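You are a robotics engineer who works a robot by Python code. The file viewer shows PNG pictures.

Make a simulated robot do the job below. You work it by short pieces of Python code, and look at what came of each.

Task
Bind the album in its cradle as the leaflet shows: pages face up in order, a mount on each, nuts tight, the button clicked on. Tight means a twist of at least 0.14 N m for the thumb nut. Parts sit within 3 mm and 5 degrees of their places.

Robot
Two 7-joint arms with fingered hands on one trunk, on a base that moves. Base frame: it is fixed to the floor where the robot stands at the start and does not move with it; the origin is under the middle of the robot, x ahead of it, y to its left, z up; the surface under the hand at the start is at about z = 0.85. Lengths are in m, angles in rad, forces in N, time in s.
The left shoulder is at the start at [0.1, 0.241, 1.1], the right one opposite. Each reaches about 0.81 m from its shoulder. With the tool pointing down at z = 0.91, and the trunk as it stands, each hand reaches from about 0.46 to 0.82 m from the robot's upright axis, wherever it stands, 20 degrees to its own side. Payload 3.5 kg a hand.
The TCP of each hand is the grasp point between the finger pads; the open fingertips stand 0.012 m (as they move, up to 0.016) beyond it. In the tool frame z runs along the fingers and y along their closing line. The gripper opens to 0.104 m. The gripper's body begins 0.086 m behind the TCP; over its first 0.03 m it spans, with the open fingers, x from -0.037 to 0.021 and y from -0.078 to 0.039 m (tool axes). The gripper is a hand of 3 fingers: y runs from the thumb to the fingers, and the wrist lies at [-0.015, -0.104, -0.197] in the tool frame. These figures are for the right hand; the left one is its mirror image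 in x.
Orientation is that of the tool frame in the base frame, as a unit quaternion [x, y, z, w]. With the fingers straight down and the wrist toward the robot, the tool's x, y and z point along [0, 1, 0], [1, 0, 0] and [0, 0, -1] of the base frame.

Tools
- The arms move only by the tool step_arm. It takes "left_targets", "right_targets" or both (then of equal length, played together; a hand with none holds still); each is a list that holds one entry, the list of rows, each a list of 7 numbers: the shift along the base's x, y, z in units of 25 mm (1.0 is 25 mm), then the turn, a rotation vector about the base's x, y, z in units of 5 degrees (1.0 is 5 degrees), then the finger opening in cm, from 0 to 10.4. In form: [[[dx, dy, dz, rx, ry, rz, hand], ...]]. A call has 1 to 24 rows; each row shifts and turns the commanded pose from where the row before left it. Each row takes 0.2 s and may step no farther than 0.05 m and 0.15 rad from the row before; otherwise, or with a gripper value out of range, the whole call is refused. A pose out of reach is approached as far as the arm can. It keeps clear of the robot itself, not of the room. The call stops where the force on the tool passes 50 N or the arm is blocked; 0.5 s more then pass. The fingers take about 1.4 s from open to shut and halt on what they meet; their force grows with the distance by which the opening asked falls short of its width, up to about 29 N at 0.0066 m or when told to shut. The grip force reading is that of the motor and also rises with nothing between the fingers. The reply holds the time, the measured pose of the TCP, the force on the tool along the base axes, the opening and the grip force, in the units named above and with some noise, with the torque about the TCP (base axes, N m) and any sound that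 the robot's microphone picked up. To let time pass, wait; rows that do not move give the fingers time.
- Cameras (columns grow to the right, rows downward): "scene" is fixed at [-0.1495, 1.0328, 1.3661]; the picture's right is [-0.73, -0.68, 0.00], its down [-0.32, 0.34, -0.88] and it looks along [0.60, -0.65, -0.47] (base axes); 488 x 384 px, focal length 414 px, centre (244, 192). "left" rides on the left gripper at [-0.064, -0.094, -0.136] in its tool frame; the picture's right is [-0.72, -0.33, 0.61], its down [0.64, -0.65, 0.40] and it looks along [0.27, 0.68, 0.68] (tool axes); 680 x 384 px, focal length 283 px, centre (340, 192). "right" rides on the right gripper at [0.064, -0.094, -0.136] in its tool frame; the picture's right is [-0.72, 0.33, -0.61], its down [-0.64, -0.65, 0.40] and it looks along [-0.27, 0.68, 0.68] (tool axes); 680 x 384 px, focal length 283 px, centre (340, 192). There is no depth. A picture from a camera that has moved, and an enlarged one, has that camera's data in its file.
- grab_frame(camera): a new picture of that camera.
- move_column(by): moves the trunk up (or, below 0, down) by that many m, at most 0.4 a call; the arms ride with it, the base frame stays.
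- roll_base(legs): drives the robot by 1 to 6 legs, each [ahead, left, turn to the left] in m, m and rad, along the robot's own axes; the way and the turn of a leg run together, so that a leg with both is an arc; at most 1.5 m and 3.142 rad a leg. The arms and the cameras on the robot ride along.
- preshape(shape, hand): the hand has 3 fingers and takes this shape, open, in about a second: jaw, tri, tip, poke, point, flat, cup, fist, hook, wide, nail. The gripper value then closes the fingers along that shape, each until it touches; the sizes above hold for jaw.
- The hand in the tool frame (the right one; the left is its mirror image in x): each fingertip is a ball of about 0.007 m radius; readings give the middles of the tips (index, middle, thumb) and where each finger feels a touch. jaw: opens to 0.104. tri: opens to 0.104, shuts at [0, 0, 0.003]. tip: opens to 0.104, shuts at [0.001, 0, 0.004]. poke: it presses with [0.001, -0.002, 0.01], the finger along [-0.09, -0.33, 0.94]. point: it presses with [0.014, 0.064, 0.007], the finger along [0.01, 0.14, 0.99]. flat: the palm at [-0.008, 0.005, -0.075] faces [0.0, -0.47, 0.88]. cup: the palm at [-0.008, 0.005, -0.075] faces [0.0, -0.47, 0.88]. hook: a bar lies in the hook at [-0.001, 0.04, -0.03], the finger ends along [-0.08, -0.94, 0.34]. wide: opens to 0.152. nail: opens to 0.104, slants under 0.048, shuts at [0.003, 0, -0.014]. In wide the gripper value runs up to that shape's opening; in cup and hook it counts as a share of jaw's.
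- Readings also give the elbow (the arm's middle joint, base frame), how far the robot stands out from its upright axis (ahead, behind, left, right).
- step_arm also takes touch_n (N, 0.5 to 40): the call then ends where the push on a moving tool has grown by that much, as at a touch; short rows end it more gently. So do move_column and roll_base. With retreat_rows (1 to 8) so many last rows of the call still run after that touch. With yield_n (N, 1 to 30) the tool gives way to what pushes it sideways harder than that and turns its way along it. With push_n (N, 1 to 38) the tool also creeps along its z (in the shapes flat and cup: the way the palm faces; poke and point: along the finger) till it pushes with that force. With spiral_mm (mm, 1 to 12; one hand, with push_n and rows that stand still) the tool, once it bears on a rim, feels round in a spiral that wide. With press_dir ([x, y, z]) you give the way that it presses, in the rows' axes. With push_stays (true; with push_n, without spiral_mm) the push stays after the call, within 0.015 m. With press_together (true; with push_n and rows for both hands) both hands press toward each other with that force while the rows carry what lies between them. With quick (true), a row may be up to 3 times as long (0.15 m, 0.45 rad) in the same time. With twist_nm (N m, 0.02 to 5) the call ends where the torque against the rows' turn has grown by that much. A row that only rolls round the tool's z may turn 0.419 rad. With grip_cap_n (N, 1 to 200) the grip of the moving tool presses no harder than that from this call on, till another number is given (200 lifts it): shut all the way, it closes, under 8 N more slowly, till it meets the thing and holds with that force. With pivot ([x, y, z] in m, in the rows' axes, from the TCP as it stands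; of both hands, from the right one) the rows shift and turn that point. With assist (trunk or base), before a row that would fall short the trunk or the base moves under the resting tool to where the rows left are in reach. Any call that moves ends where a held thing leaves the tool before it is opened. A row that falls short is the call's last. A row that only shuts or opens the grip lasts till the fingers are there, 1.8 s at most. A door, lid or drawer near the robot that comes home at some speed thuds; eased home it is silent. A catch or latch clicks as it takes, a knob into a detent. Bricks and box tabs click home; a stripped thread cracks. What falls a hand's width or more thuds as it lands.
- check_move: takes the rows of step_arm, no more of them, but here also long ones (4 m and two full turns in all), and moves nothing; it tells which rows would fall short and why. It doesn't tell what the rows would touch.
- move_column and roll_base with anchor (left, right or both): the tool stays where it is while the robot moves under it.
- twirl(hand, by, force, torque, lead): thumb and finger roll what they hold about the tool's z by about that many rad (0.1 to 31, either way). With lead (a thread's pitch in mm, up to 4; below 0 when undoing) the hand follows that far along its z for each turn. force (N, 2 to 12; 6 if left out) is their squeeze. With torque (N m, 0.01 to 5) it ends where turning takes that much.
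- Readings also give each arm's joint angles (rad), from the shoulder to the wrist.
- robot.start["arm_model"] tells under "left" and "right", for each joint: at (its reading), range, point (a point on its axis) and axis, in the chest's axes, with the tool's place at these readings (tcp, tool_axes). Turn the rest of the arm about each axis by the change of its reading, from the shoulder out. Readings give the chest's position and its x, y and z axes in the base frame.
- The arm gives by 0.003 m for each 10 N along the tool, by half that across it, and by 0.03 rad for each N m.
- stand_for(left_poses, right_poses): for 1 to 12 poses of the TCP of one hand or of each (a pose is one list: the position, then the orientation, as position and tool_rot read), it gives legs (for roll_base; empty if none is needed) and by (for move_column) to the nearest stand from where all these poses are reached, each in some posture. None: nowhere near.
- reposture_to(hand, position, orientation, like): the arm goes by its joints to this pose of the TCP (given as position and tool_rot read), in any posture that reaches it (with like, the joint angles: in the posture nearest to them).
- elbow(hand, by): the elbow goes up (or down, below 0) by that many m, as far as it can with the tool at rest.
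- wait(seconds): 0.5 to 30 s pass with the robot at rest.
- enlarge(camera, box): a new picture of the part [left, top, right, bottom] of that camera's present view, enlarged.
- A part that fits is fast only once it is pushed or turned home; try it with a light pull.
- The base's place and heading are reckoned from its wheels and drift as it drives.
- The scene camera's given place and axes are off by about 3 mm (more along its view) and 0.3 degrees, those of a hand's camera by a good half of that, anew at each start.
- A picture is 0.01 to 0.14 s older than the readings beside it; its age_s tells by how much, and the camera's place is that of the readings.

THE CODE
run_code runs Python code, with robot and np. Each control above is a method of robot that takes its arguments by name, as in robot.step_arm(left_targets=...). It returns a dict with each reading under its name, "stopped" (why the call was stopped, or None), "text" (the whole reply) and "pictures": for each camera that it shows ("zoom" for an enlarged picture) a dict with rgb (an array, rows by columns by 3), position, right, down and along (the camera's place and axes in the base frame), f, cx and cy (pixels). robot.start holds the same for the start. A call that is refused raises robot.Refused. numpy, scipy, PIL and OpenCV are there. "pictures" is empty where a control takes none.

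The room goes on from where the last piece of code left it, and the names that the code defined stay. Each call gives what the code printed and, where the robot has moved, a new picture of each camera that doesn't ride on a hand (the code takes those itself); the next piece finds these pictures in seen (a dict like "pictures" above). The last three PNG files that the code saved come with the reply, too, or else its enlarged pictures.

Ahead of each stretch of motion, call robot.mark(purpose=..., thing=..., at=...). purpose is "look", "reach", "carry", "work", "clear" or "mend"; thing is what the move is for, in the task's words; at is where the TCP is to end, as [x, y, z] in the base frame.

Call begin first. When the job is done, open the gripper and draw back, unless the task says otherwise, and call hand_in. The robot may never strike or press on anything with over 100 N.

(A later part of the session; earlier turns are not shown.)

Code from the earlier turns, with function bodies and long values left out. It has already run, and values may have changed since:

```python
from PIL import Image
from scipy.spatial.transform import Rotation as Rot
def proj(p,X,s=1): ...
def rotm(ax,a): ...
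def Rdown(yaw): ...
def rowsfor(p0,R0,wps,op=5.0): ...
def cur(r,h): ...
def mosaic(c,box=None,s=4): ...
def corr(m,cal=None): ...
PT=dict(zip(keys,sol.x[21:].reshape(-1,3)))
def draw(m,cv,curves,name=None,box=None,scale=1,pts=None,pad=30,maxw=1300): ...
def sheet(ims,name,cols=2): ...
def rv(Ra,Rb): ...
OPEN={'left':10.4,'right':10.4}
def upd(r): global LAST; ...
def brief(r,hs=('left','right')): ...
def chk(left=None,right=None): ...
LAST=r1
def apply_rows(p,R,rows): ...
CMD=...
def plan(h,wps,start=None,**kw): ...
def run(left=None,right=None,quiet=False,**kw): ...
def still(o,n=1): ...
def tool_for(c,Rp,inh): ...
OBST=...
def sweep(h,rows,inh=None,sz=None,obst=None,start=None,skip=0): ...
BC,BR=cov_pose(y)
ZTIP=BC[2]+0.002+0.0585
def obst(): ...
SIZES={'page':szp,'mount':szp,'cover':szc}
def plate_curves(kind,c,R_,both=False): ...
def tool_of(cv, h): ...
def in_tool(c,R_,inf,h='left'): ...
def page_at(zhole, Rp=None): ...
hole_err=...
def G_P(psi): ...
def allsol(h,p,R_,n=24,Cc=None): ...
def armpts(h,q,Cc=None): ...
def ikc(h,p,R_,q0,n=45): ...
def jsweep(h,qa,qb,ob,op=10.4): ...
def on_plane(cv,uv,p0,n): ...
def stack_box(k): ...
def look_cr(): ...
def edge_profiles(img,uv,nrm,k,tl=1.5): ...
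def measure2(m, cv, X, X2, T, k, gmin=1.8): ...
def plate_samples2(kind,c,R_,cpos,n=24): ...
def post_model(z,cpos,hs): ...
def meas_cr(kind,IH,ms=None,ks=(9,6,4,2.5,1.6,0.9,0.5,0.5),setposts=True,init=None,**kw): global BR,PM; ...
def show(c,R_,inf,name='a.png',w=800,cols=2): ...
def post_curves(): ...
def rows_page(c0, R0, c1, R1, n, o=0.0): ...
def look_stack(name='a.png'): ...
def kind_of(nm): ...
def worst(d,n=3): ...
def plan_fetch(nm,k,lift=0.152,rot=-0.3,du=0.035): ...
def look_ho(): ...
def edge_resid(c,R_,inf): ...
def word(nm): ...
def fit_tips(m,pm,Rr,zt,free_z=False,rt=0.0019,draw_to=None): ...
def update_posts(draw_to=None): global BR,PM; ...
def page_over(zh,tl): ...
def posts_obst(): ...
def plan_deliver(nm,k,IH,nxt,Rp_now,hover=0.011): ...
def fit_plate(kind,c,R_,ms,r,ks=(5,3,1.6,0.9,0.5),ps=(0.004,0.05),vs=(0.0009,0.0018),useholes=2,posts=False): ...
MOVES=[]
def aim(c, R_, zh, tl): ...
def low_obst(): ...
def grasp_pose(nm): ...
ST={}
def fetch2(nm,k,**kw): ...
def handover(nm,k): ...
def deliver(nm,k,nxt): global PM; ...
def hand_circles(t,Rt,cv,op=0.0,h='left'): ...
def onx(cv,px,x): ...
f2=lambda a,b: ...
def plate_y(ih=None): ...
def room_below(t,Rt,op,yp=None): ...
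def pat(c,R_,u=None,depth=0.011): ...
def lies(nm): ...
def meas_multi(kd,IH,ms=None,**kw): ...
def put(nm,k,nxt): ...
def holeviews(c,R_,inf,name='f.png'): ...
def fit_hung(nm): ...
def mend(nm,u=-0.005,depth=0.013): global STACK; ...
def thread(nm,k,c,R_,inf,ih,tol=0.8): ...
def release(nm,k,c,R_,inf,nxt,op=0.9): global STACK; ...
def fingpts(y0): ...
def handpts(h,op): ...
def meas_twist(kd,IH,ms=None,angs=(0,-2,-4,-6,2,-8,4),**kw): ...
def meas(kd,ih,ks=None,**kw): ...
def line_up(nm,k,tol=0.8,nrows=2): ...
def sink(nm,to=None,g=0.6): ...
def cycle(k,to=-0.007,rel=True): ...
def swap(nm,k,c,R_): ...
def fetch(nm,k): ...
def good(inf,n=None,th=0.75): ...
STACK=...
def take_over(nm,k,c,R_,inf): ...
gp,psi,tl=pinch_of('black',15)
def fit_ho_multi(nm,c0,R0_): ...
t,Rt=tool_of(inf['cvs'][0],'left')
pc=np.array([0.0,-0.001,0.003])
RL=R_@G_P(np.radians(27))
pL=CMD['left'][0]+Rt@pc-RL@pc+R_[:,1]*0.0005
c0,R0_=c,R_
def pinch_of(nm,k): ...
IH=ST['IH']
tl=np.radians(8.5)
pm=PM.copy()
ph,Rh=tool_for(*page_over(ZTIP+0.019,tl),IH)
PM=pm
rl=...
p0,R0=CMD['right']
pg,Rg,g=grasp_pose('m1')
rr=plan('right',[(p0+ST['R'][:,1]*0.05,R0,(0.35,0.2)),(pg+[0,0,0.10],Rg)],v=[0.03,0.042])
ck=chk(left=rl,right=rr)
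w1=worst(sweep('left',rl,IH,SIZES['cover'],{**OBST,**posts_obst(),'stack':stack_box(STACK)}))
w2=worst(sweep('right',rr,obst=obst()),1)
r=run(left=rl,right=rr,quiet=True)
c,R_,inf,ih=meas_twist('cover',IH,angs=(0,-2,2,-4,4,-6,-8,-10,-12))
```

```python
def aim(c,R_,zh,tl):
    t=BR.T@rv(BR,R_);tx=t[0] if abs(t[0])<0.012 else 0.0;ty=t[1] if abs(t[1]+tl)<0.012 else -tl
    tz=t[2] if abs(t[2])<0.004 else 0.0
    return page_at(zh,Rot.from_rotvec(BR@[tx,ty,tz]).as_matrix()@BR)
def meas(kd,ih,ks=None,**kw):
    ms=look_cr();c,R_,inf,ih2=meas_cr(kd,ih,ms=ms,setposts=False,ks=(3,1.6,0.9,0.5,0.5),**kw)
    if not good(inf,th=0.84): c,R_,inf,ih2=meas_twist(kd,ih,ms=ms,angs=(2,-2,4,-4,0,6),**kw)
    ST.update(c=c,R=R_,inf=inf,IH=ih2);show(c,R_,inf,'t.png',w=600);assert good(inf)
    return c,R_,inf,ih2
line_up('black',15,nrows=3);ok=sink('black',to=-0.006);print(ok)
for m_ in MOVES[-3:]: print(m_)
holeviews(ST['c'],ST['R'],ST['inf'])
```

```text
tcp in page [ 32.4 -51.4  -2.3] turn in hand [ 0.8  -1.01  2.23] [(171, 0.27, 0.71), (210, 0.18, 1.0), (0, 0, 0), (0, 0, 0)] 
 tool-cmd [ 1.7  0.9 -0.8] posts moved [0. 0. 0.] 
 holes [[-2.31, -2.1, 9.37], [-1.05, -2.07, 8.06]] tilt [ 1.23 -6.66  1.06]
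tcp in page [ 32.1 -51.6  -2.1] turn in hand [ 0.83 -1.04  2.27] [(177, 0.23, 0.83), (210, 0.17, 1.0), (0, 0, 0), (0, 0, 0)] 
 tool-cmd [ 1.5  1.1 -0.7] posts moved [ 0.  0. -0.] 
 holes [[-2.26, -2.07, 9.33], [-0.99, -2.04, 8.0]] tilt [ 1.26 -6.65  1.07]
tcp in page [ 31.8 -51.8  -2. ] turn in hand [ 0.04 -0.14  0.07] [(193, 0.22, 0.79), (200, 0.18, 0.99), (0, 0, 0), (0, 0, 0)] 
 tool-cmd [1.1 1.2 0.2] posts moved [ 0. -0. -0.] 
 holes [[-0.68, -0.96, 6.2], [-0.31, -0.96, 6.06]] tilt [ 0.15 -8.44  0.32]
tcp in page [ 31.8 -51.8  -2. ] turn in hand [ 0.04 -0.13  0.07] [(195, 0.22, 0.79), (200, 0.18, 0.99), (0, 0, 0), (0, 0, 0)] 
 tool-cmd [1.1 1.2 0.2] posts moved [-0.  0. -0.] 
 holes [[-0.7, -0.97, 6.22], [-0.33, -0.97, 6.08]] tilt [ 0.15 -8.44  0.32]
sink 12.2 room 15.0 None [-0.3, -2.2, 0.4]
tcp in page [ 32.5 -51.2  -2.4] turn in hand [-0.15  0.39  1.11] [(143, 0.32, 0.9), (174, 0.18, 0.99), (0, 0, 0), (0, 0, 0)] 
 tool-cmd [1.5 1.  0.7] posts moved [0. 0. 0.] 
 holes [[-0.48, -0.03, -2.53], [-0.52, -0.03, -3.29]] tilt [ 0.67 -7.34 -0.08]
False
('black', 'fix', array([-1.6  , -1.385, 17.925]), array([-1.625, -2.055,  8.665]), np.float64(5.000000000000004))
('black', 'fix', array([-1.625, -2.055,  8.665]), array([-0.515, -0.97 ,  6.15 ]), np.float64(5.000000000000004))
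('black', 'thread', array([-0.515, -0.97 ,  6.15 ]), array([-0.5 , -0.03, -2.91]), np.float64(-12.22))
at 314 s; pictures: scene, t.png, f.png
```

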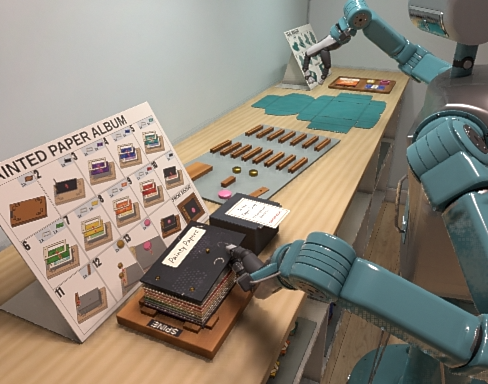

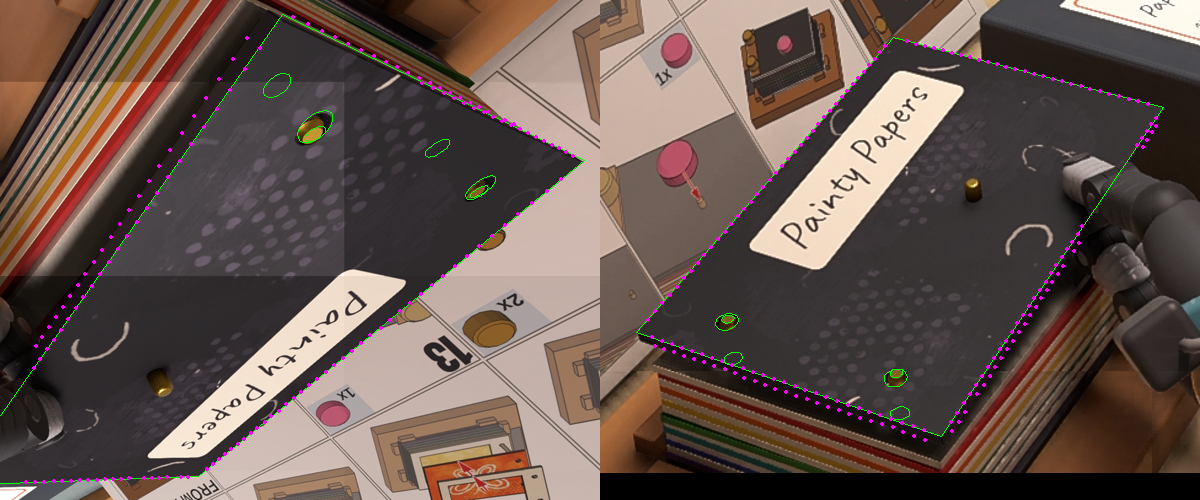

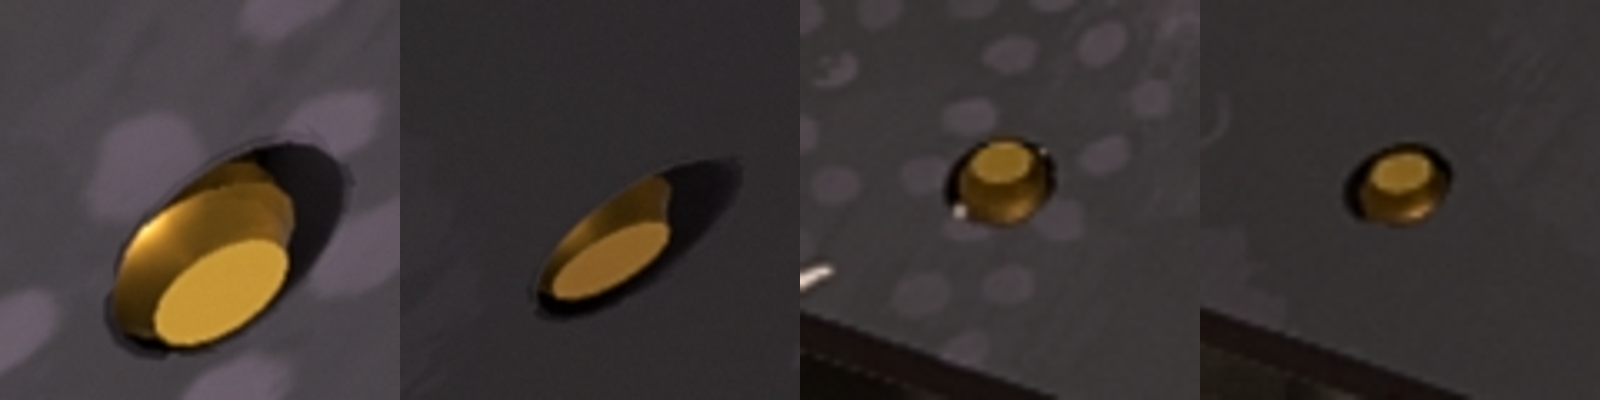

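```python
d=BR@[0.0005,0,0]
r=run(left=[[d[0]/0.025,d[1]/0.025,0,0,0,0,0.0]]+still(0.0,2),grip_cap_n=6)
ms=look_cr();best=None;IH=ST['IH'];p_,Rt_=cur(LAST,'left')
for ax,az in((0,0),(0,-3),(0,-6),(-3,-3),(-4,-6),(-8,-6),(-8,-3),(-12,-6)):
    Q=Rot.from_rotvec(np.radians([ax,0,az])).as_matrix()
    c,R_,inf=fit_plate('cover',p_+Rt_@Q@IH[0],Rt_@Q@IH[1],ms,LAST,ks=(4,2.5,1.6,0.9,0.5,0.5),useholes=0);sc=sum(s[0]*s[2] for s in inf['stats'][:2])
    if best is None or sc>best[0]: best=(sc,c,R_,inf)
sc,c,R_,inf=best;ih=in_tool(c,R_,inf);ST.update(c=c,R=R_,inf=inf,IH=ih);show(c,R_,inf,'t.png',w=700)
print(inf['stats'],hole_err(c,R_).tolist(),np.degrees(BR.T@rv(BR,R_)),'tcp in cover',-ih[1].T@ih[0])
```

```text
err left [0.8 0.3 0.7] [-0.23 -0.05  0.  ]
t=315.0 stopped=None
 left p=[0.2636, 0.623, 0.9419] F=[-0.4, -1.2, 0.5] M=[-0.04, 0.02, -0.02] op=0.0 gf=6.3 q=[-0.62, 0.7, 1.1, 2.25, -1.36, 1.17, -0.45]
   left_mean force=[0.05, -1.07, 0.12]
   left_touch=[[-0.0068, -0.0004, 0.0054], [0.0116, -0.0004, 0.0041], [-0.0004, -0.0038, 0.0021]]
   left joints allow a turn about the tool's z of=[0.698, -4.712] 
 left joints allow a turn about the tool's z of: [0.698, -4.712]
[(135, 0.24, 0.9), (170, 0.13, 0.96)] [[0.12, 0.61, -11.98], [-0.09, 0.64, -9.91]] [ -1.8611 -10.4318  -0.0153] tcp in cover [ 0.0324 -0.0521 -0.0022]
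at 315 s; pictures: scene, t.png
```

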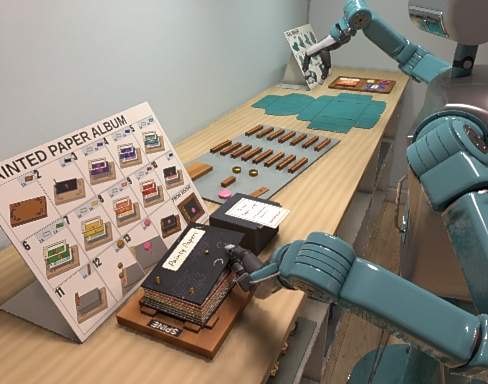

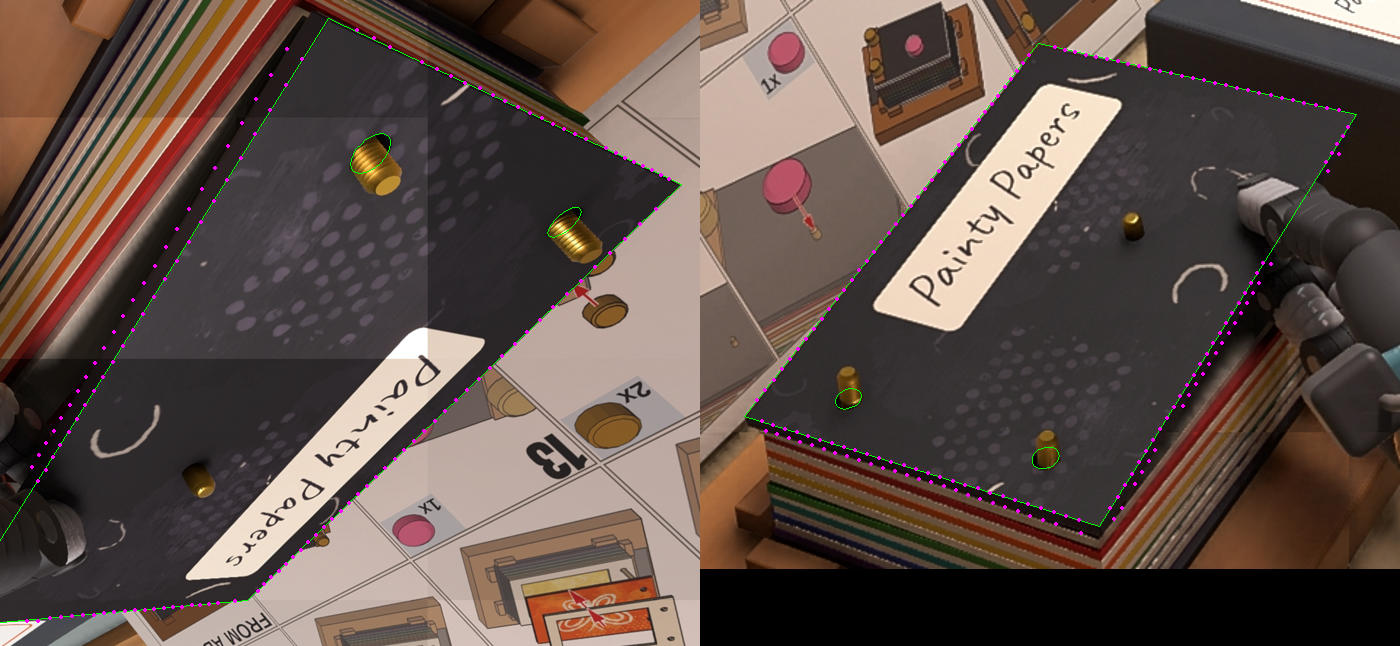

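```python
t,Rt=tool_of(inf['cvs'][0],'left');top=BC[2]+0.002+0.003*14-0.0007
print('tips above stack',np.round((t+np.array(LAST['left_fingertips'])@Rt.T)[:,2]-top,4),'post tip',ZTIP-top,'room now',room_below(t,Rt,0.0),room_below(t,Rt,0.8))
pc=np.array([0.0017,-0.002,0.0035])
for ax,az in((-10,0),(-15,0),(-15,3),(-20,0)):
    R1=Rt@Rot.from_rotvec(np.radians([ax,0,az])).as_matrix();t1=t+Rt@pc-R1@pc+BR@[0.0013,0.0004,0]
    rm=room_below(t1,R1,0.0),room_below(t1,R1,0.7);P,rad=fingpts(0.7/200+0.0075);X=t1+P@R1.T
    p0,R0=CMD['left'];rows=rowsfor(p0,R0,[(p0+(t1-t)*s/3,Rot.from_rotvec(rv(Rt,R1)*s/3).as_matrix()@R0) for s in(1,2,3)],0.0)
    print(ax,az,'room',np.round(rm,4),'open tip tops',np.round(X[[0,21],2]+0.007-top,4),chk(left=rows),np.round(ikc('left',t1,R1,np.array(LAST['left_joint angles']))[0],2))
```

```text
tips above stack [0.0186 0.0195 0.0331] post tip 0.017199999999999993 room now 0.0010000000000000096 -0.005499999999999996
-10 0 room [ 0.006  -0.0005] open tip tops [0.0187 0.0224] (3, 'every row is in reach') [-0.5   0.78  1.12  2.25 -1.43  1.41 -0.29]
-15 0 room [0.0075 0.001 ] open tip tops [0.0189 0.0226] (3, 'every row is in reach') [-0.52  0.86  1.13  2.23 -1.43  1.46 -0.24]
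-15 3 room [0.007 0.001] open tip tops [0.0192 0.0221] (3, 'every row is in reach') [-0.52  0.85  1.14  2.26 -1.47  1.45 -0.26]
-20 0 room [0.009  0.0025] open tip tops [0.0191 0.0229] (3, 'every row is in reach') [-0.53  0.94  1.14  2.22 -1.42  1.51 -0.19]
at 315 s; pictures: scene
```

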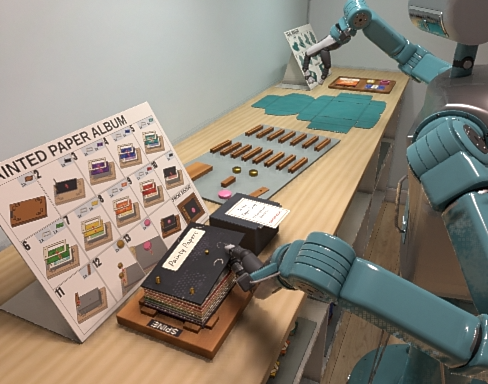

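```python
R1=Rt@Rot.from_rotvec(np.radians([-17,0,1.5])).as_matrix();t1=t+Rt@pc-R1@pc+BR@[0.0013,0.0004,0]
print('room',room_below(t1,R1,0.0));dz=0.008
p0,R0=CMD['left'];W=[]
for s,sz in((0.3,0.25),(0.6,0.55),(0.85,0.82),(1,1)):
    Rs=Rot.from_rotvec(rv(Rt,R1)*s).as_matrix();ts=t+Rt@pc-Rs@Rt@pc+BR@[0.0013,0.0004,0]*s-[0,0,dz*sz];W.append((p0+ts-t,Rs@R0));print(round(room_below(ts,Rs@Rt,0.0)*1000,1),end=' ')
rows=rowsfor(p0,R0,W,0.0);print(chk(left=rows))
robot.mark(purpose='carry',thing='front cover',at=list(map(float,W[-1][0])))
r=run(left=rows+still(0.0),grip_cap_n=4)
def fit_any(kd,inits,ms=None,**kw):
    ms=ms or look_cr();best=None
    for c0,R0_ in inits:
        c,R_,inf=fit_plate(kd,c0,R0_,ms,LAST,ks=(6,4,2.5,1.6,0.9,0.5,0.5),useholes=0,**kw);sc=sum(s[0]*s[2] for s in inf['stats'][:2])
        if best is None or sc>best[0]: best=(sc,c,R_,inf)
    sc,c,R_,inf=best;show(c,R_,inf,'t.png',w=700);print(inf['stats'],hole_err(c,R_).tolist(),np.degrees(BR.T@rv(BR,R_)));return c,R_,inf
inits=[page_at(top+0.002+0.057*np.sin(-ro)+0.015*np.sin(-pi_),rotm(BR[:,1],pi_)@rotm(BR[:,0],ro)@BR) for ro,pi_ in((-0.16,0),(-0.12,-0.04),(-0.08,-0.08),(-0.03,-0.12))]
c,R_,inf=fit_any('cover',inits);ih=in_tool(c,R_,inf);ST.update(c=c,R=R_,inf=inf,IH=ih)
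print('tips in cover',np.round((np.array(LAST['left_fingertips'])-ih[0])@ih[1]*1000,1))
```

```text
room 0.008000000000000016
2.0 1.5 1.0 0.0 (4, 'every row is in reach')
  err left [ 0.  -0.4 -0.7] [-0.09  0.21 -0.2 ]
t=316.2 stopped=None
 left p=[0.2632, 0.6216, 0.9336] F=[0.2, -0.1, -0.5] M=[0.0, -0.05, 0.0] op=0.0 gf=4.2 q=[-0.7, 0.92, 1.18, 2.24, -1.41, 1.34, -0.26]
   left_touch=[[-0.006, -0.001, 0.0042], [0.0121, 0.0012, 0.003], [-0.0014, -0.0047, 0.0039]]
   left joints allow a turn about the tool's z of=[0.698, -4.538] 
 left joints allow a turn about the tool's z of: [0.698, -4.538]
[(147, 0.37, 0.86), (130, 0.23, 0.99)] [[-0.34, -0.14, -11.38], [-0.65, 0.68, -1.13]] [-9.2196  0.0555 -0.2836]
tips in cover [[ 29.6 -45.6  -7.9]
 [ 45.3 -54.6  -9. ]
 [ 34.5 -47.4   6.3]]
at 316 s; pictures: scene, t.png
```

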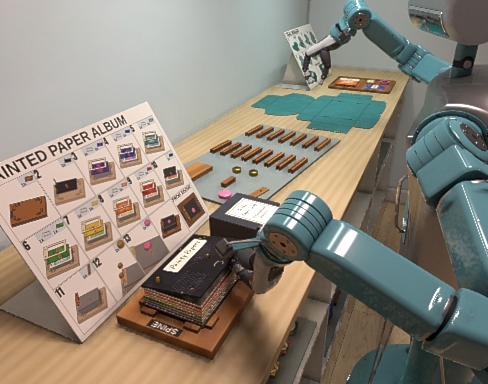

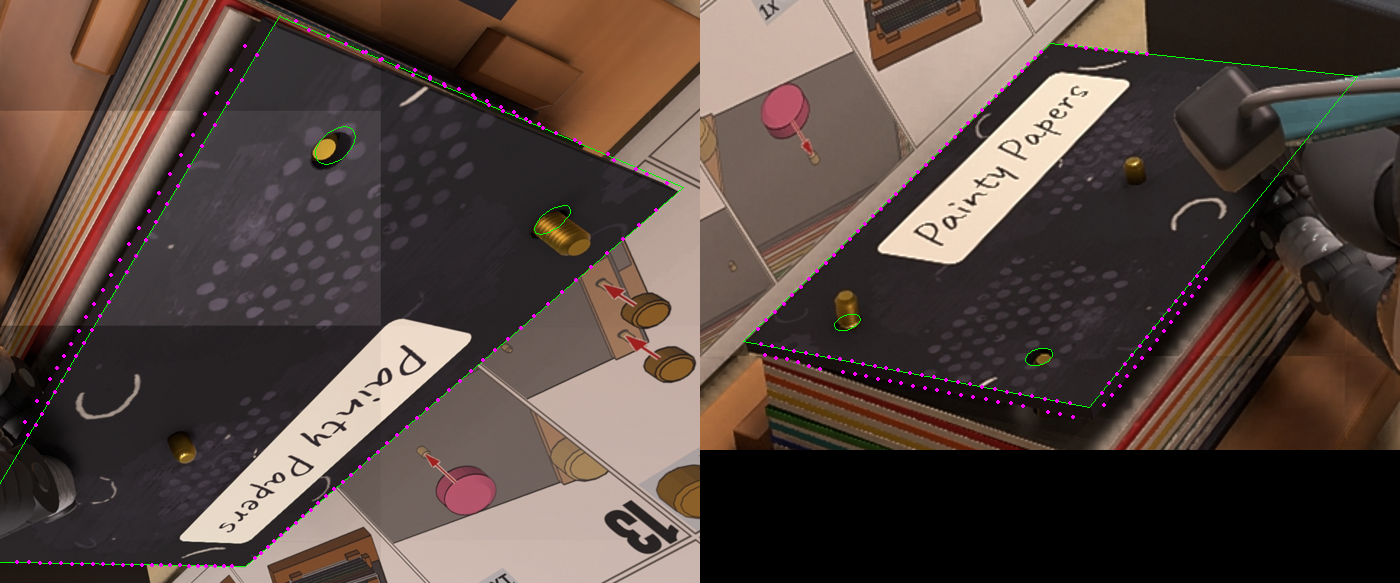

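```python
p0,R0=CMD['left'];out=BR@np.array([0.25,-0.97,0]);OPEN['left']=0.8
W=[(p0+out*0.007+[0,0,0.001],R0),(p0+out*0.024+[0,0,0.003],R0),(p0+out*0.038+[0,0,0.014],R0),(p0+out*0.043+[0,0,0.032],R0)]
rows=rowsfor(p0,R0,W,0.8);print(chk(left=rows),[round(room_below(p,R,0.8)*1000,1) for p,R in W])
robot.mark(purpose='clear',thing='front cover',at=list(map(float,W[-1][0])))
r=run(left=rows);STACK=15
m=mosaic('scene',[122,192,300,384],4);zc=top+0.002
c,R_,inf=fit_plate('cover',*page_at(zc),[m],LAST,ks=(3,2,1.2,0.7),ps=(0.002,0.02),useholes=0)
print('lies at',np.round(BR.T@(c-page_at(zc)[0])*1000,1),np.round(np.degrees(BR.T@rv(BR,R_)),1),inf['stats'])
draw(m,corr(m),plate_curves('cover',*page_at(zc))[:1],'s.png',box=[50,80,620,600],scale=1.8)
```

```text
(4, 'every row is in reach') [np.float64(-4.5), np.float64(38.5), np.float64(54.0), 60.0]
  err left [ 0.8  1.  -0.1] [-0.09  0.21 -0.2 ]
t=317.4 stopped=None
 left p=[0.2276, 0.6, 0.9662] F=[-0.1, 0.1, 0.2] M=[0.04, 0.01, -0.01] op=0.006 gf=0.1 q=[-0.74, 0.83, 1.38, 2.36, -1.31, 1.46, -0.22]
   left joints allow a turn about the tool's z of=[0.349, -4.014] 
 left joints allow a turn about the tool's z of: [0.349, -4.014]
lies at [-1.1 -2.7  1. ] [1.6 0.2 0. ] [(173, 0.27, 0.91)]
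at 317 s; pictures: scene, s.png
```

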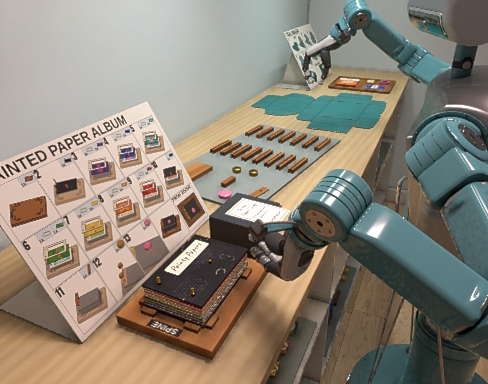

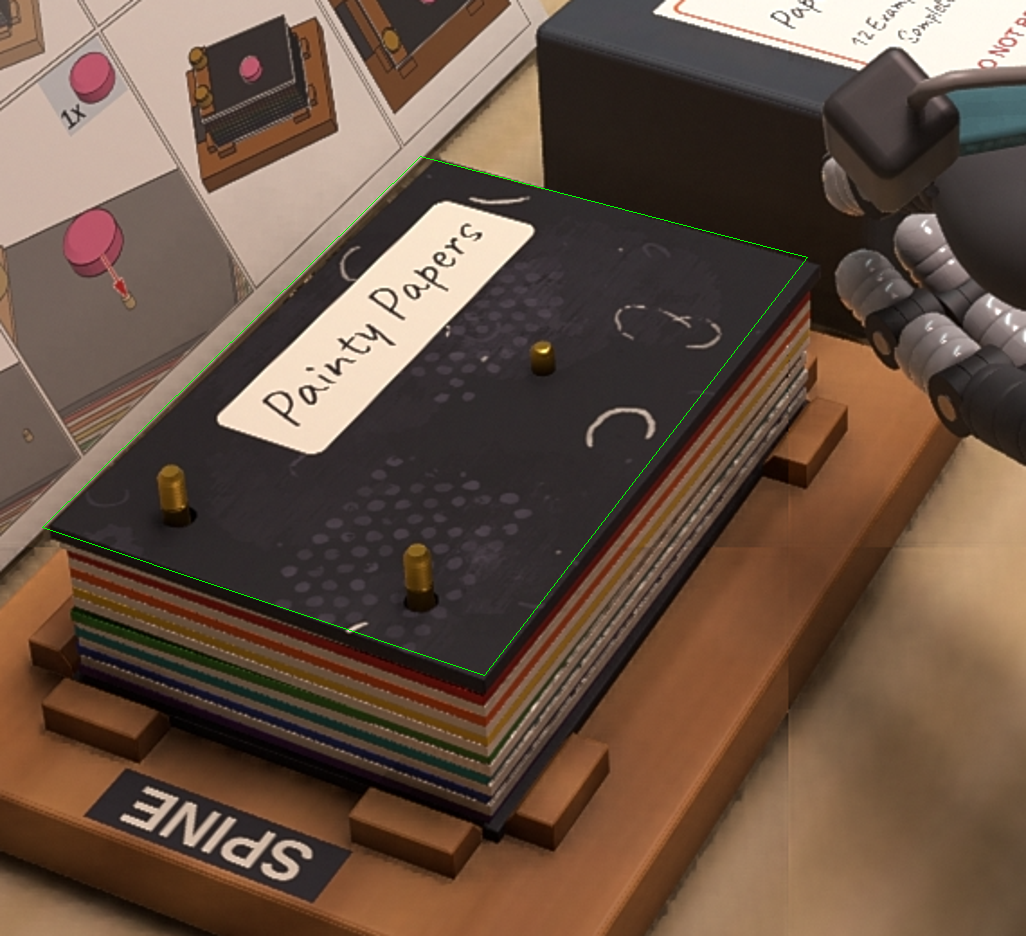

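```python
mS=mosaic('scene',[175,135,297,231],4);cS=corr(mS)
Image.fromarray(mS['rgb']).resize((976*3//2,768*3//2),Image.BICUBIC).save('a.png')
zr=robot.grab_frame(camera='right')['pictures']['right'];zl=robot.grab_frame(camera='left')['pictures']['left']
sheet([Image.fromarray(zl['rgb']),Image.fromarray(zr['rgb'])],'b.png')
for n,p in(('h1',PT['h1']),('h2',PT['h2']),('nut1',[0.607,0.25,0.87]),('nut2',[0.559,0.232,0.87]),('button',[0.527,0.378,0.869])): print(n,np.round(p,4),np.round(proj(cS,np.array(p))*3),np.round(proj(zr,np.array(p))))
```

```text
h1 [0.4709 0.3648 0.8631] [[839. 780.]] [[-462.  -69.]]
h2 [0.4734 0.3008 0.8633] [[1030.  669.]] [[-341.   20.]]
nut1 [0.607 0.25  0.87 ] [[744. 399.]] [[ 0. 43.]]
nut2 [0.559 0.232 0.87 ] [[944. 432.]] [[-54.  69.]]
button [0.527 0.378 0.869] [[604. 694.]] [[-298.  -85.]]
at 317 s; pictures: a.png, b.png
```

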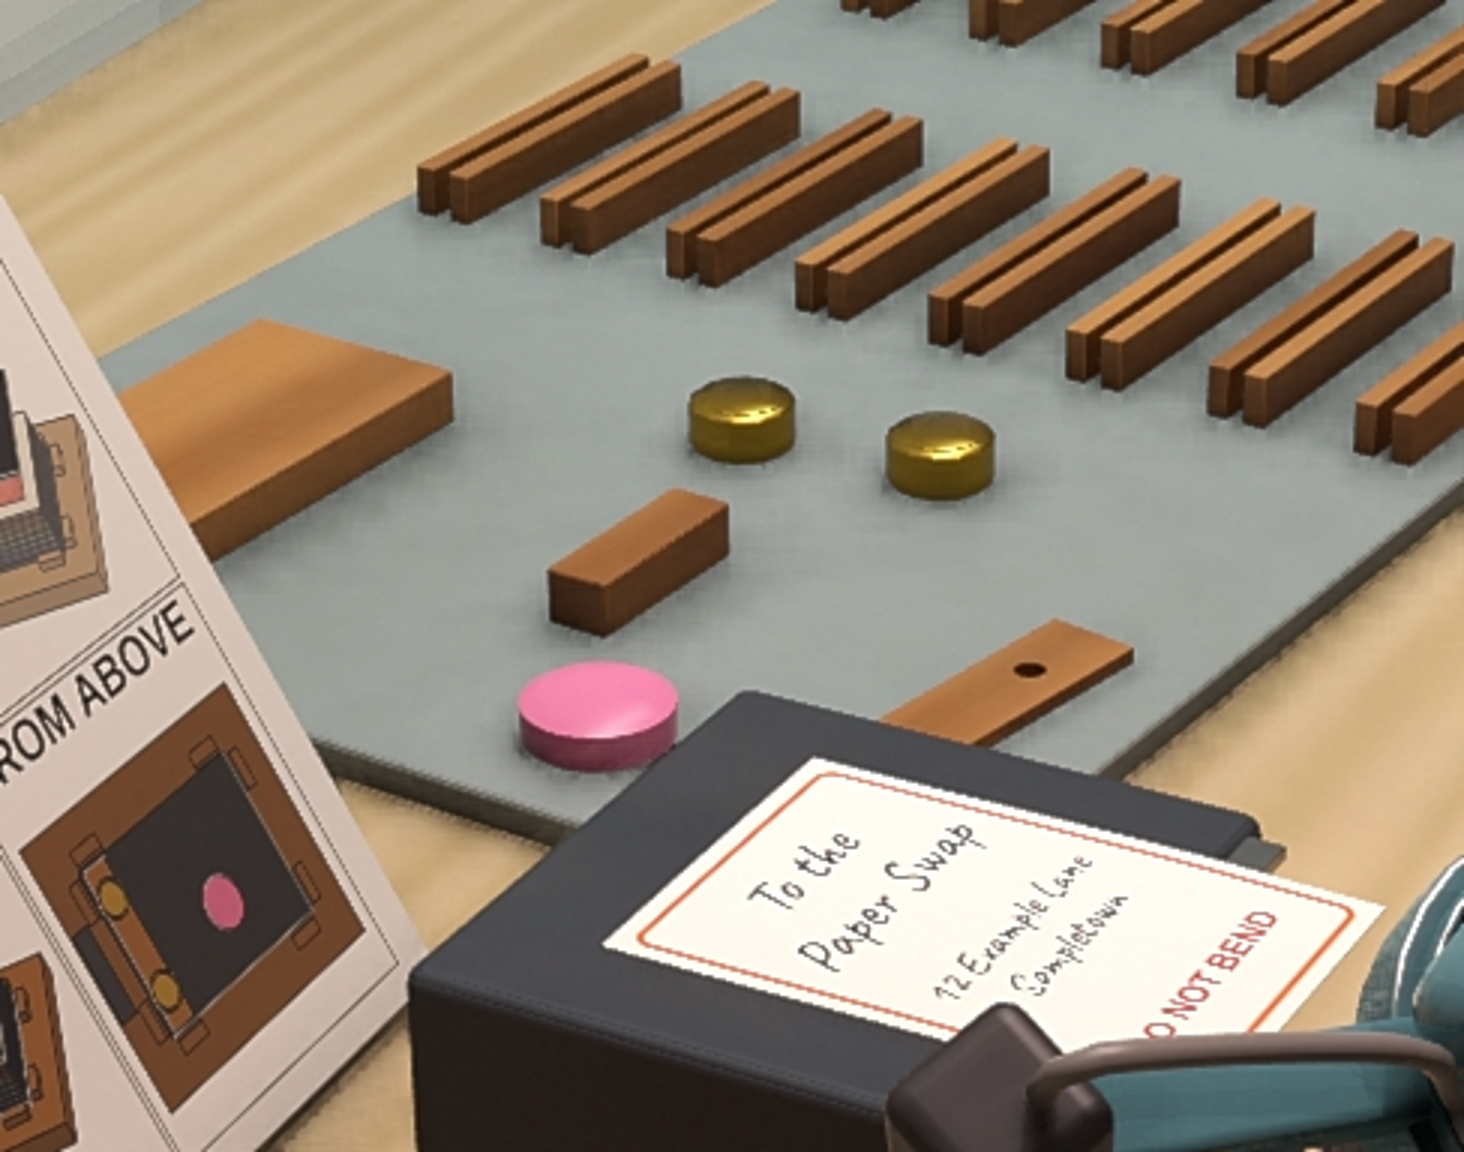

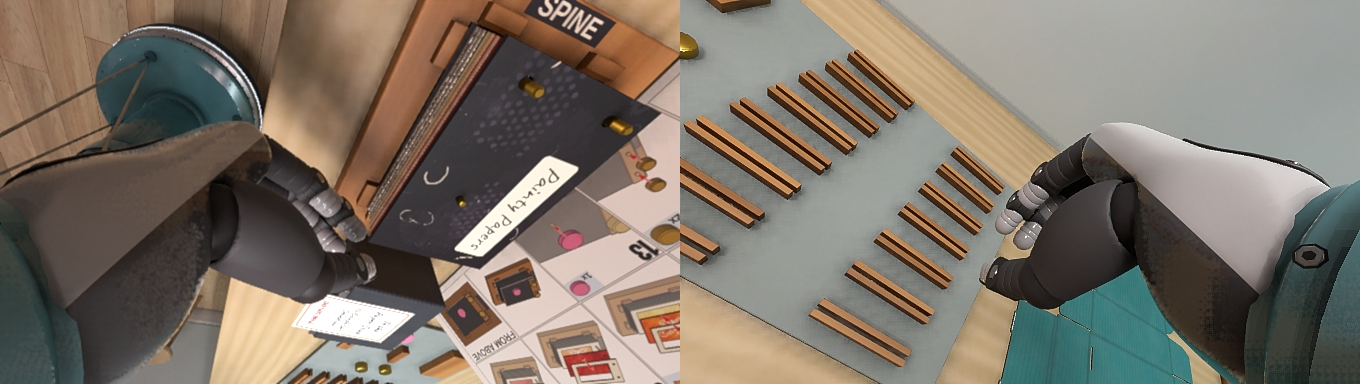

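```python
C=(np.array(LAST['chest position']),np.array(LAST['chest axes']).T)
sc=(PT['h1']+PT['h2'])/2;d=PT['h1']-PT['h2'];ys=np.arctan2(d[1],d[0])-np.pi/2;print(sc,np.degrees(ys))
yu=np.arctan2(BR[1,0],BR[0,0]);print('u yaw',np.degrees(yu),PM)
for nm,p,yw in(('strip',sc*[1,1,0]+[0,0,0.865],ys),('strip up',sc*[1,1,0]+[0,0,1.02],ys),('place',PM*[1,1,0]+[0,0,0.925],yu+np.pi),('place2',PM*[1,1,0]+[0,0,0.925],yu),('post70',PM*[1,1,0]+[0,0,0.93],np.radians(70)),('post40',PM*[1,1,0]+[0,0,0.93],np.radians(40))):
    print(nm,[np.round(q,2).tolist() for q in allsol('left',p,Rdown(yw),n=30)])
q=np.array(LAST['left_joint angles']);p0,R0=CMD['left']
for pe,Re in((sc*[1,1,0]+[0,0,1.0],Rdown(ys)),(np.array([0.36,0.6,1.0]),Rdown(np.radians(50))),(np.array([0.55,0.40,1.0]),Rdown(np.radians(10)))):
    qq=q.copy();out=[]
    for s in np.linspace(0,1,11)[1:]:
        qq,e=ikc('left',p0+(pe-p0)*s+[0,0,0.08*np.sin(np.pi*s)],Rot.from_rotvec(rv(R0,Re)*s).as_matrix()@R0,qq);out.append((np.round(qq,2).tolist(),round(float(e),3)))
    print(out[3::2])
```

```text
[0.4722 0.3328 0.8632] 2.2441938283979495
u yaw -72.20774523776328 [0.283  0.7336 0.8746]
strip [[1.62, 0.67, -1.51, 2.1, 0.82, -1.38, 1.27], [1.82, 0.66, -1.74, 2.1, -2.27, 1.25, -1.76]]
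strip up [[2.09, 0.66, -1.51, 2.03, 1.29, -1.44, 1.2], [2.16, 0.66, -1.6, 2.03, -1.82, 1.38, -1.93], [-0.67, 2.54, 1.18, 2.03, 1.46, -1.1, 1.27]]
place [[-0.12, 2.17, 0.0, 1.94, -1.72, 1.38, -0.93], [-0.13, 2.1, 0.06, 1.94, 1.38, -1.45, 2.2], [1.26, -0.2, 0.91, 1.94, -1.3, -1.57, 0.16], [1.8, 1.44, -1.51, 1.94, 1.02, -1.95, 2.0], [1.88, 1.44, -1.6, 1.94, -2.12, 1.94, -1.13], [2.54, -0.12, 2.34, 1.94, 0.11, 0.33, -2.08], [1.15, -0.1, 0.78, 1.94, 1.94, 1.73, -2.93]]
place2 [[-0.41, 2.03, 0.07, 1.1, -0.33, 1.51, 1.1], [1.77, 1.39, -1.46, 1.1, -0.97, 1.77, 1.43], [1.58, 1.38, -1.21, 1.1, 2.11, -1.8, -1.69], [-0.64, 1.83, 0.66, 1.1, 2.44, -1.63, -1.83], [2.24, 0.43, 2.09, 1.1, 1.05, 1.81, 0.35], [-0.59, 2.46, -0.57, 1.1, -2.68, -1.54, -2.51]]
post70 [[0.48, 1.93, -0.41, 2.1, 1.13, -1.21, 1.57], [0.36, 2.05, -0.38, 2.1, -1.97, 1.08, -1.51], [-0.31, 1.41, 0.73, 2.1, 0.9, -1.65, 1.3], [-0.4, 1.42, 0.8, 2.1, -2.23, 1.64, -1.83], [1.47, -0.22, 1.18, 2.1, -0.99, -1.52, -0.72], [2.21, -0.26, 1.87, 2.1, 1.9, 0.82, 2.06], [2.94, 0.29, 2.51, 2.1, 1.05, -0.17, 2.35]]
post40 [[1.04, 1.9, -0.91, 2.05, 1.26, -0.94, 0.86], [-0.32, 1.23, 0.87, 2.05, 1.05, -1.45, 0.62], [0.59, 2.08, -0.67, 2.05, -1.81, 0.67, -2.17], [2.04, -0.12, 1.68, 2.05, -1.09, -1.35, -1.58], [2.19, -0.1, 1.8, 2.05, 1.98, 1.2, 1.49], [-0.5, 1.27, 0.99, 2.05, -2.06, 1.38, -2.48]]
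[([-0.08, 1.51, 0.87, 2.34, -1.33, 1.49, -0.76], 0.0), ([-0.02, 2.03, 0.63, 2.25, -1.27, 1.09, -1.2], 0.0), ([-0.41, 2.29, 0.96, 2.16, -1.47, 1.05, -1.5], 0.0), ([-0.67, 2.55, 1.12, 2.05, -1.74, 1.06, -1.83], 0.0)]
[([-0.35, 1.43, 1.25, 2.12, -1.35, 1.86, -0.73], 0.0), ([0.55, 1.82, 0.12, 2.07, -1.35, 1.6, -1.14], 0.0), ([0.28, 2.09, 0.17, 2.12, -1.44, 1.31, -1.44], 0.0), ([0.02, 2.1, 0.31, 2.21, -1.77, 1.24, -1.6], 0.0)]
[([0.08, 1.64, 0.61, 2.19, -1.33, 1.4, -0.81], 0.0), ([-0.19, 2.1, 0.69, 2.03, -1.27, 1.1, -1.27], 0.0), ([-0.52, 2.35, 0.95, 1.88, -1.45, 1.07, -1.64], 0.0), ([-0.77, 2.57, 1.09, 1.71, -1.69, 1.03, -2.02], 0.005)]
at 317 s; pictures: none, as the robot has not moved
```

```python
p0,R0=CMD['left'];Rs=Rdown(ys);pS=sc*[1,1,0]+[0,0,0.868];Rp=Rdown(yu+np.pi);pP=PM*[1,1,0]+[0,0,0.925]
def sl(Ra,Rb,s): return Rot.from_rotvec(rv(Ra,Rb)*s).as_matrix()@Ra
def cm(W,op=3.0,n=3):
    pts=[];pa,Ra=CMD['left']
    for p,R in W:
        for s in range(1,n+1): pts.append((pa+(p-pa)*s/n,sl(Ra,R,s/n)))
        pa,Ra=p,R
    rows=[];pa,Ra=CMD['left']
    for p,R in pts: rows.append(list(map(float,np.r_[(p-pa)/0.025,np.degrees(rv(Ra,R))/5,op])));pa,Ra=p,R
    t=robot.check_move(left_targets=[rows])['text'];return len(rows),'\n'.join(l for l in t.split('\n') if 'fingertips at' not in l)
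print(np.degrees(np.linalg.norm(rv(R0,Rs))))
tail=[(pS+[0,0,0.12],Rs),(pS,Rs)];tail2=[(pS+[0,0,0.14],Rs),(np.array([0.36,0.56,1.03]),Rdown(np.radians(55))),(pP+[0,0,0.05],Rp),(pP,Rp)]
for nm,W in(('direct',[(np.array([0.33,0.5,1.04]),sl(R0,Rs,0.5))]),('via cradle',[(np.array([0.30,0.62,1.04]),Rdown(np.radians(50)))]),('via cradle 30',[(np.array([0.33,0.60,1.04]),Rdown(np.radians(25)))]),('high',[(np.array([0.36,0.55,1.12]),Rdown(np.radians(10)))])):
    print(nm,cm(W+tail));print('   and on:',cm(W+tail+tail2))
```

```text
177.49518759468182
direct (9, 'every row is in reach')
   and on: (21, 'every row is in reach')
via cradle (9, 'every row is in reach')
   and on: (21, 'every row is in reach')
via cradle 30 (9, 'every row is in reach')
   and on: (21, 'every row is in reach')
high (9, 'every row is in reach')
   and on: (21, 'every row is in reach')
at 317 s; pictures: scene
```

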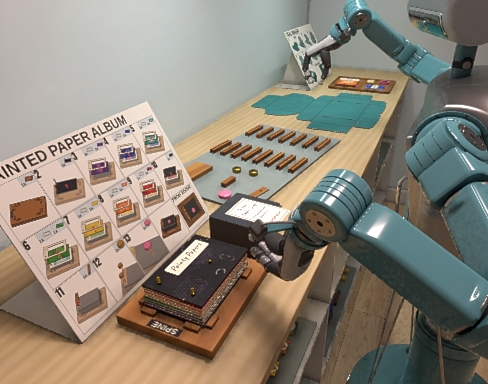

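```python
def simq(rows,q0=None,start=None,h='left'):
    q=np.array(LAST[h+'_joint angles']) if q0 is None else q0;p_,R_=start or CMD[h];out=[]
    for x in rows:
        p_,R_=apply_rows(p_,R_,[x]);q,e=ikc(h,p_,R_,q);out.append((q,e))
    return out
ALB=stack_box(16);OB2={**OBST,**posts_obst(),'album':ALB}
for nm,mid in(('direct',(np.array([0.33,0.5,1.05]),None)),('cr50',(np.array([0.30,0.60,1.05]),50)),('cr25',(np.array([0.33,0.56,1.05]),25))):
    Rm=Rdown(np.radians(mid[1])) if mid[1] is not None else sl(R0,Rdown(np.radians(30)),0.55)
    OPEN['left']=0.8;rows=plan('left',[(mid[0],Rm,(0.5,0.5)),(pS+[0,0,0.07],Rs)],op=3.0)
    S=simq(rows+[[0,0,-0.035/0.025,0,0,0,3]]*2);print(nm,len(rows),worst(sweep('left',rows,obst=OB2),3),chk(left=rows)[1])
    for q,e in S[::5]+S[-1:]: print('   ',np.round(q,2),round(float(e),3),np.round(armpts('left',q)[3],2))
for q in([1.62,0.67,-1.51,2.1,0.82,-1.38,1.27],[1.82,0.66,-1.74,2.1,-2.27,1.25,-1.76]):
    print(np.round(armpts('left',np.array(q))[3],2))
qb=allsol('left',pS+[0,0,0.13],Rs,n=30)
for q in qb:
    o,tr=jsweep('left',np.array(LAST['left_joint angles']),q,OB2,op=3);print(np.round(q,2),o,np.round(tr[::4],2).tolist())
```

```text
direct 26 [('album', (0.034, 3)), ('box', (0.04, 19)), ('cradle', (0.057, 0))] every row is in reach
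    [-0.59  0.82  1.33  2.37 -1.35  1.57 -0.2 ] 0.0 [-0.15  0.57  0.97]
    [-0.48  1.16  1.25  2.38 -1.37  1.64 -0.45] 0.0 [-0.09  0.63  1.02]
    [ 0.02  1.57  0.69  2.35 -1.41  1.55 -0.77] 0.0 [-0.02  0.67  1.11]
    [-0.15  2.09  0.64  2.32 -1.48  1.11 -1.11] 0.0 [0.05 0.63 1.25]
    [-0.57  2.37  0.93  2.23 -1.77  1.03 -1.38] 0.0 [0.16 0.6  1.25]
    [-0.79  2.57  1.05  2.1  -1.95  1.01 -1.68] 0.001 [0.22 0.56 1.23]
    [-0.98  2.57  1.02  2.1  -2.19  1.01 -1.55] 0.01 [0.24 0.57 1.18]
cr50 28 [('box', (0.033, 24)), ('album', (0.034, 4)), ('cradle', (0.057, 0))] every row is in reach
    [-0.59  0.82  1.34  2.36 -1.34  1.57 -0.21] 0.0 [-0.15  0.57  0.97]
    [-0.58  1.1   1.35  2.28 -1.39  1.71 -0.59] 0.0 [-0.11  0.62  1.02]
    [-0.46  1.36  1.25  2.24 -1.51  1.84 -1.01] 0.0 [-0.06  0.66  1.07]
    [ 0.26  1.62  0.47  2.28 -1.63  1.76 -1.41] 0.0 [-0.02  0.67  1.13]
    [-0.01  2.11  0.51  2.36 -1.69  1.24 -1.61] 0.0 [0.03 0.63 1.26]
    [-0.7   2.49  1.    2.18 -1.92  1.04 -1.63] 0.0 [0.2  0.58 1.24]
    [-0.98  2.57  1.02  2.1  -2.19  1.01 -1.55] 0.01 [0.24 0.57 1.18]
cr25 29 [('album', (0.03, 5)), ('box', (0.039, 25)), ('cradle', (0.057, 0))] every row is in reach
    [-0.59  0.82  1.33  2.36 -1.35  1.57 -0.21] 0.0 [-0.15  0.57  0.97]
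    [-0.56  1.04  1.31  2.3  -1.38  1.64 -0.63] 0.0 [-0.12  0.61  1.  ]
    [-0.46  1.27  1.23  2.26 -1.47  1.7  -1.09] 0.0 [-0.07  0.65  1.05]
    [-0.18  1.49  0.94  2.26 -1.57  1.67 -1.52] 0.0 [-0.03  0.67  1.09]
    [ 0.2   2.    0.32  2.31 -1.56  1.15 -1.85] 0.0 [-0.01  0.64  1.24]
    [-0.59  2.39  0.93  2.23 -1.87  1.02 -1.7 ] 0.0 [0.16 0.6  1.25]
    [-0.98  2.57  1.02  2.1  -2.19  1.01 -1.55] 0.01 [0.24 0.57 1.18]
    [-0.98  2.57  1.02  2.1  -2.19  1.01 -1.55] 0.01 [0.24 0.57 1.18]
[0.23 0.59 1.06]
[0.24 0.59 1.1 ]
[ 2.03  0.66 -1.52  2.05  1.23 -1.42  1.22] {'leaflet': 0.141, 'box': 0.044, 'table': 0.021, 'cradle': 0.052, 'post1': 0.115, 'post-1': 0.08, 'album': 0.03} [[0.23, 0.6, 0.96], [0.34, 0.52, 1.1], [0.42, 0.5, 1.21], [0.51, 0.4, 1.21], [0.54, 0.27, 1.11], [0.47, 0.33, 1.0]]
[ 2.12  0.66 -1.62  2.05 -1.88  1.35 -1.9 ] {'leaflet': 0.116, 'box': -0.022, 'table': 0.022, 'cradle': 0.029, 'post1': 0.128, 'post-1': 0.091, 'album': 0.002} [[0.23, 0.6, 0.96], [0.32, 0.52, 0.96], [0.39, 0.41, 0.99], [0.42, 0.3, 1.02], [0.43, 0.26, 1.0], [0.47, 0.33, 1.0]]
[-0.7   2.54  1.15  2.05  1.39 -1.08  1.32] {'leaflet': 0.141, 'box': 0.054, 'table': 0.066, 'cradle': 0.055, 'post1': 0.155, 'post-1': 0.114, 'album': 0.035} [[0.23, 0.6, 0.96], [0.33, 0.51, 1.1], [0.41, 0.46, 1.19], [0.49, 0.42, 1.2], [0.53, 0.37, 1.11], [0.47, 0.33, 1.0]]
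[-0.68  2.55  1.12  2.05 -1.74  1.05 -1.82] {'leaflet': 0.09, 'box': 0.055, 'table': 0.066, 'cradle': 0.055, 'post1': 0.122, 'post-1': 0.088, 'album': 0.019} [[0.23, 0.6, 0.96], [0.3, 0.58, 1.0], [0.36, 0.53, 1.02], [0.41, 0.47, 1.02], [0.45, 0.4, 1.02], [0.47, 0.33, 1.0]]
at 317 s; pictures: scene
```

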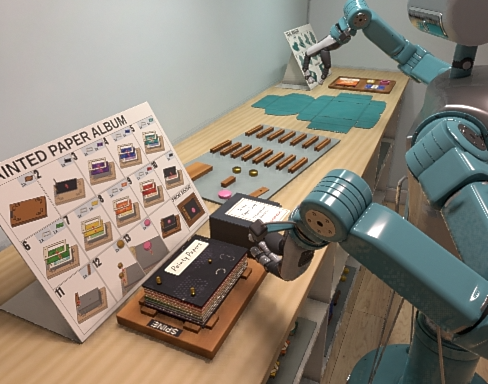

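```python
q=np.array(LAST['left_joint angles']);pE=sc*[1,1,0]+[0,0,1.04]
qE=ikc('left',pE,Rs,np.array([2.12,0.66,-1.62,2.05,-1.88,1.35,-1.9]))[0];print(np.round(qE,2))
for nm,pm_,s in(('a',[0.255,0.57,1.07],0.12),('b',[0.27,0.56,1.07],0.25),('c',[0.30,0.55,1.07],0.4)):
    Rm=sl(R0,Rdown(np.radians(40)),s);OPEN['left']=0.8;rows=plan('left',[(np.array(pm_),Rm)],op=0.8);qa=simq(rows)[-1][0]
    o,tr=jsweep('left',qa,qE,OB2,op=1.0);el=np.array([armpts('left',qa+(qE-qa)*a)[3] for a in np.linspace(0,1,6)])
    print(nm,len(rows),np.round(qa,2),o,'\n  tool',np.round(tr[::4],2).tolist(),'\n  elbow',np.round(el,2).tolist())
qq=qE
for nm,p,yw in(('strip',pS,ys),('nut2',[0.559,0.232,0.868],0.0),('nut1',[0.607,0.25,0.868],0.0),('button',[0.527,0.378,0.868],0.0),('nut2',[0.559,0.232,0.868],0.5),('button',[0.527,0.378,0.868],0.5)):
    a=ikc('left',np.array(p),Rdown(yw),qE,n=150);print(nm,yw,np.round(a[0],2),round(float(a[1]),4))
```

```text
[ 2.2   0.65 -1.57  2.   -1.77  1.4  -1.96]
a 5 [-0.45  1.21  1.48  2.29 -1.16  1.74 -0.09] {'leaflet': 0.139, 'box': 0.076, 'table': 0.072, 'cradle': 0.092, 'post1': 0.147, 'post-1': 0.096, 'album': 0.072} 
  tool [[0.26, 0.57, 1.07], [0.31, 0.54, 1.05], [0.37, 0.47, 1.05], [0.42, 0.37, 1.06], [0.44, 0.3, 1.05], [0.47, 0.33, 1.04]] 
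  elbow [[-0.09, 0.64, 1.04], [-0.04, 0.64, 0.98], [0.05, 0.64, 0.96], [0.15, 0.63, 1.0], [0.21, 0.61, 1.09], [0.22, 0.58, 1.2]]
b 7 [-0.38  1.34  1.37  2.26 -1.21  1.79 -0.33] {'leaflet': 0.131, 'box': 0.075, 'table': 0.088, 'cradle': 0.104, 'post1': 0.152, 'post-1': 0.101, 'album': 0.081} 
  tool [[0.27, 0.56, 1.07], [0.31, 0.54, 1.05], [0.37, 0.48, 1.04], [0.42, 0.39, 1.05], [0.44, 0.32, 1.05], [0.47, 0.33, 1.04]] 
  elbow [[-0.06, 0.65, 1.06], [-0.03, 0.65, 1.01], [0.05, 0.65, 0.98], [0.14, 0.64, 1.01], [0.21, 0.61, 1.09], [0.22, 0.58, 1.2]]
c 10 [-0.1   1.52  1.    2.21 -1.29  1.77 -0.62] {'leaflet': 0.117, 'box': 0.078, 'table': 0.118, 'cradle': 0.129, 'post1': 0.156, 'post-1': 0.115, 'album': 0.086} 
  tool [[0.3, 0.55, 1.07], [0.33, 0.54, 1.05], [0.38, 0.49, 1.04], [0.42, 0.41, 1.04], [0.45, 0.34, 1.04], [0.47, 0.33, 1.04]] 
  elbow [[-0.03, 0.67, 1.1], [-0.01, 0.66, 1.05], [0.05, 0.66, 1.02], [0.13, 0.65, 1.04], [0.2, 0.62, 1.1], [0.22, 0.58, 1.2]]
strip 0.03916857135848084 [ 1.83  0.67 -1.74  2.1  -2.26  1.26 -1.76] 0.0
nut2 0.0 [ 1.89  0.23 -1.81  1.62 -2.13  1.13 -1.8 ] 0.0
nut1 0.0 [ 1.86  0.18 -1.8   1.38 -2.06  1.04 -1.99] 0.0
button 0.0 [ 1.81  0.69 -1.72  1.86 -2.16  1.09 -2.04] 0.0
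nut2 0.5 [ 1.95  0.05 -1.89  1.5  -2.04  1.39 -1.33] 0.0
button 0.5 [ 1.92  0.53 -1.84  1.83 -2.18  1.36 -1.46] 0.0
at 317 s; pictures: none, as the robot has not moved
```

```python
Rm=sl(R0,Rdown(np.radians(40)),0.12);OPEN['left']=0.8;rows=plan('left',[(np.array([0.255,0.57,1.07]),Rm)],op=0.8)
robot.mark(purpose='reach',thing='spine strip',at=list(map(float,pS)))
r=run(left=rows,quiet=True);assert not r['stopped']
r=upd(robot.reposture_to(hand='left',position=list(map(float,pE)),orientation=list(map(float,Rot.from_matrix(Rs).as_quat())),like=list(map(float,qE))));print(r['text'][:300]);brief(r,('left',))
CMD['left']=(pE.copy(),Rs.copy())
r=upd(robot.preshape(shape='nail',hand='left'));brief(r,('left',));OPEN['left']=10.4;print(r['left_fingertips'],r['chest position'])
mL=mosaic('left',[170,0,510,384],4);cL=corr(mL);Image.fromarray(mL['rgb']).resize((1020,1152)).save('a.png')
```

```text
time: 324.3
left_position: [0.4726, 0.3321, 1.0406]
left_tool_rot: [0.694, 0.72, 0.0, 0.0]
left_contact_force: [-0.3, -0.9, 0.2]
left_moment: [-0.03, -0.02, -0.06]
left_opening: 0.0059
left_finger_force: 0.1
left_shape: wide
left_fingertips: [[-0.0052, 0.0109, 0.0047], [0.0115, 0.011, 0.0041], [-0.0
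t=324.3 stopped=None
 left p=[0.4726, 0.3321, 1.0406] F=[-0.3, -0.9, 0.2] M=[-0.03, -0.02, -0.06] op=0.0059 gf=0.1 q=[2.14, 0.65, -1.52, 2.0, -1.8, 1.43, -1.97]  
t=325.2 stopped=None
 left p=[0.4726, 0.3319, 1.0407] F=[-0.3, 1.0, 0.8] M=[-0.01, 0.05, 0.01] op=0.0979 gf=0.0 q=[2.14, 0.65, -1.52, 2.0, -1.8, 1.43, -1.96]  
[[0.0007, 0.0567, 0.0012], [0.0088, -0.0043, -0.0453], [-0.0005, -0.0578, 0.0021]] [0.0695, 0.1298, 1.1094]
at 325 s; pictures: scene, a.png
```

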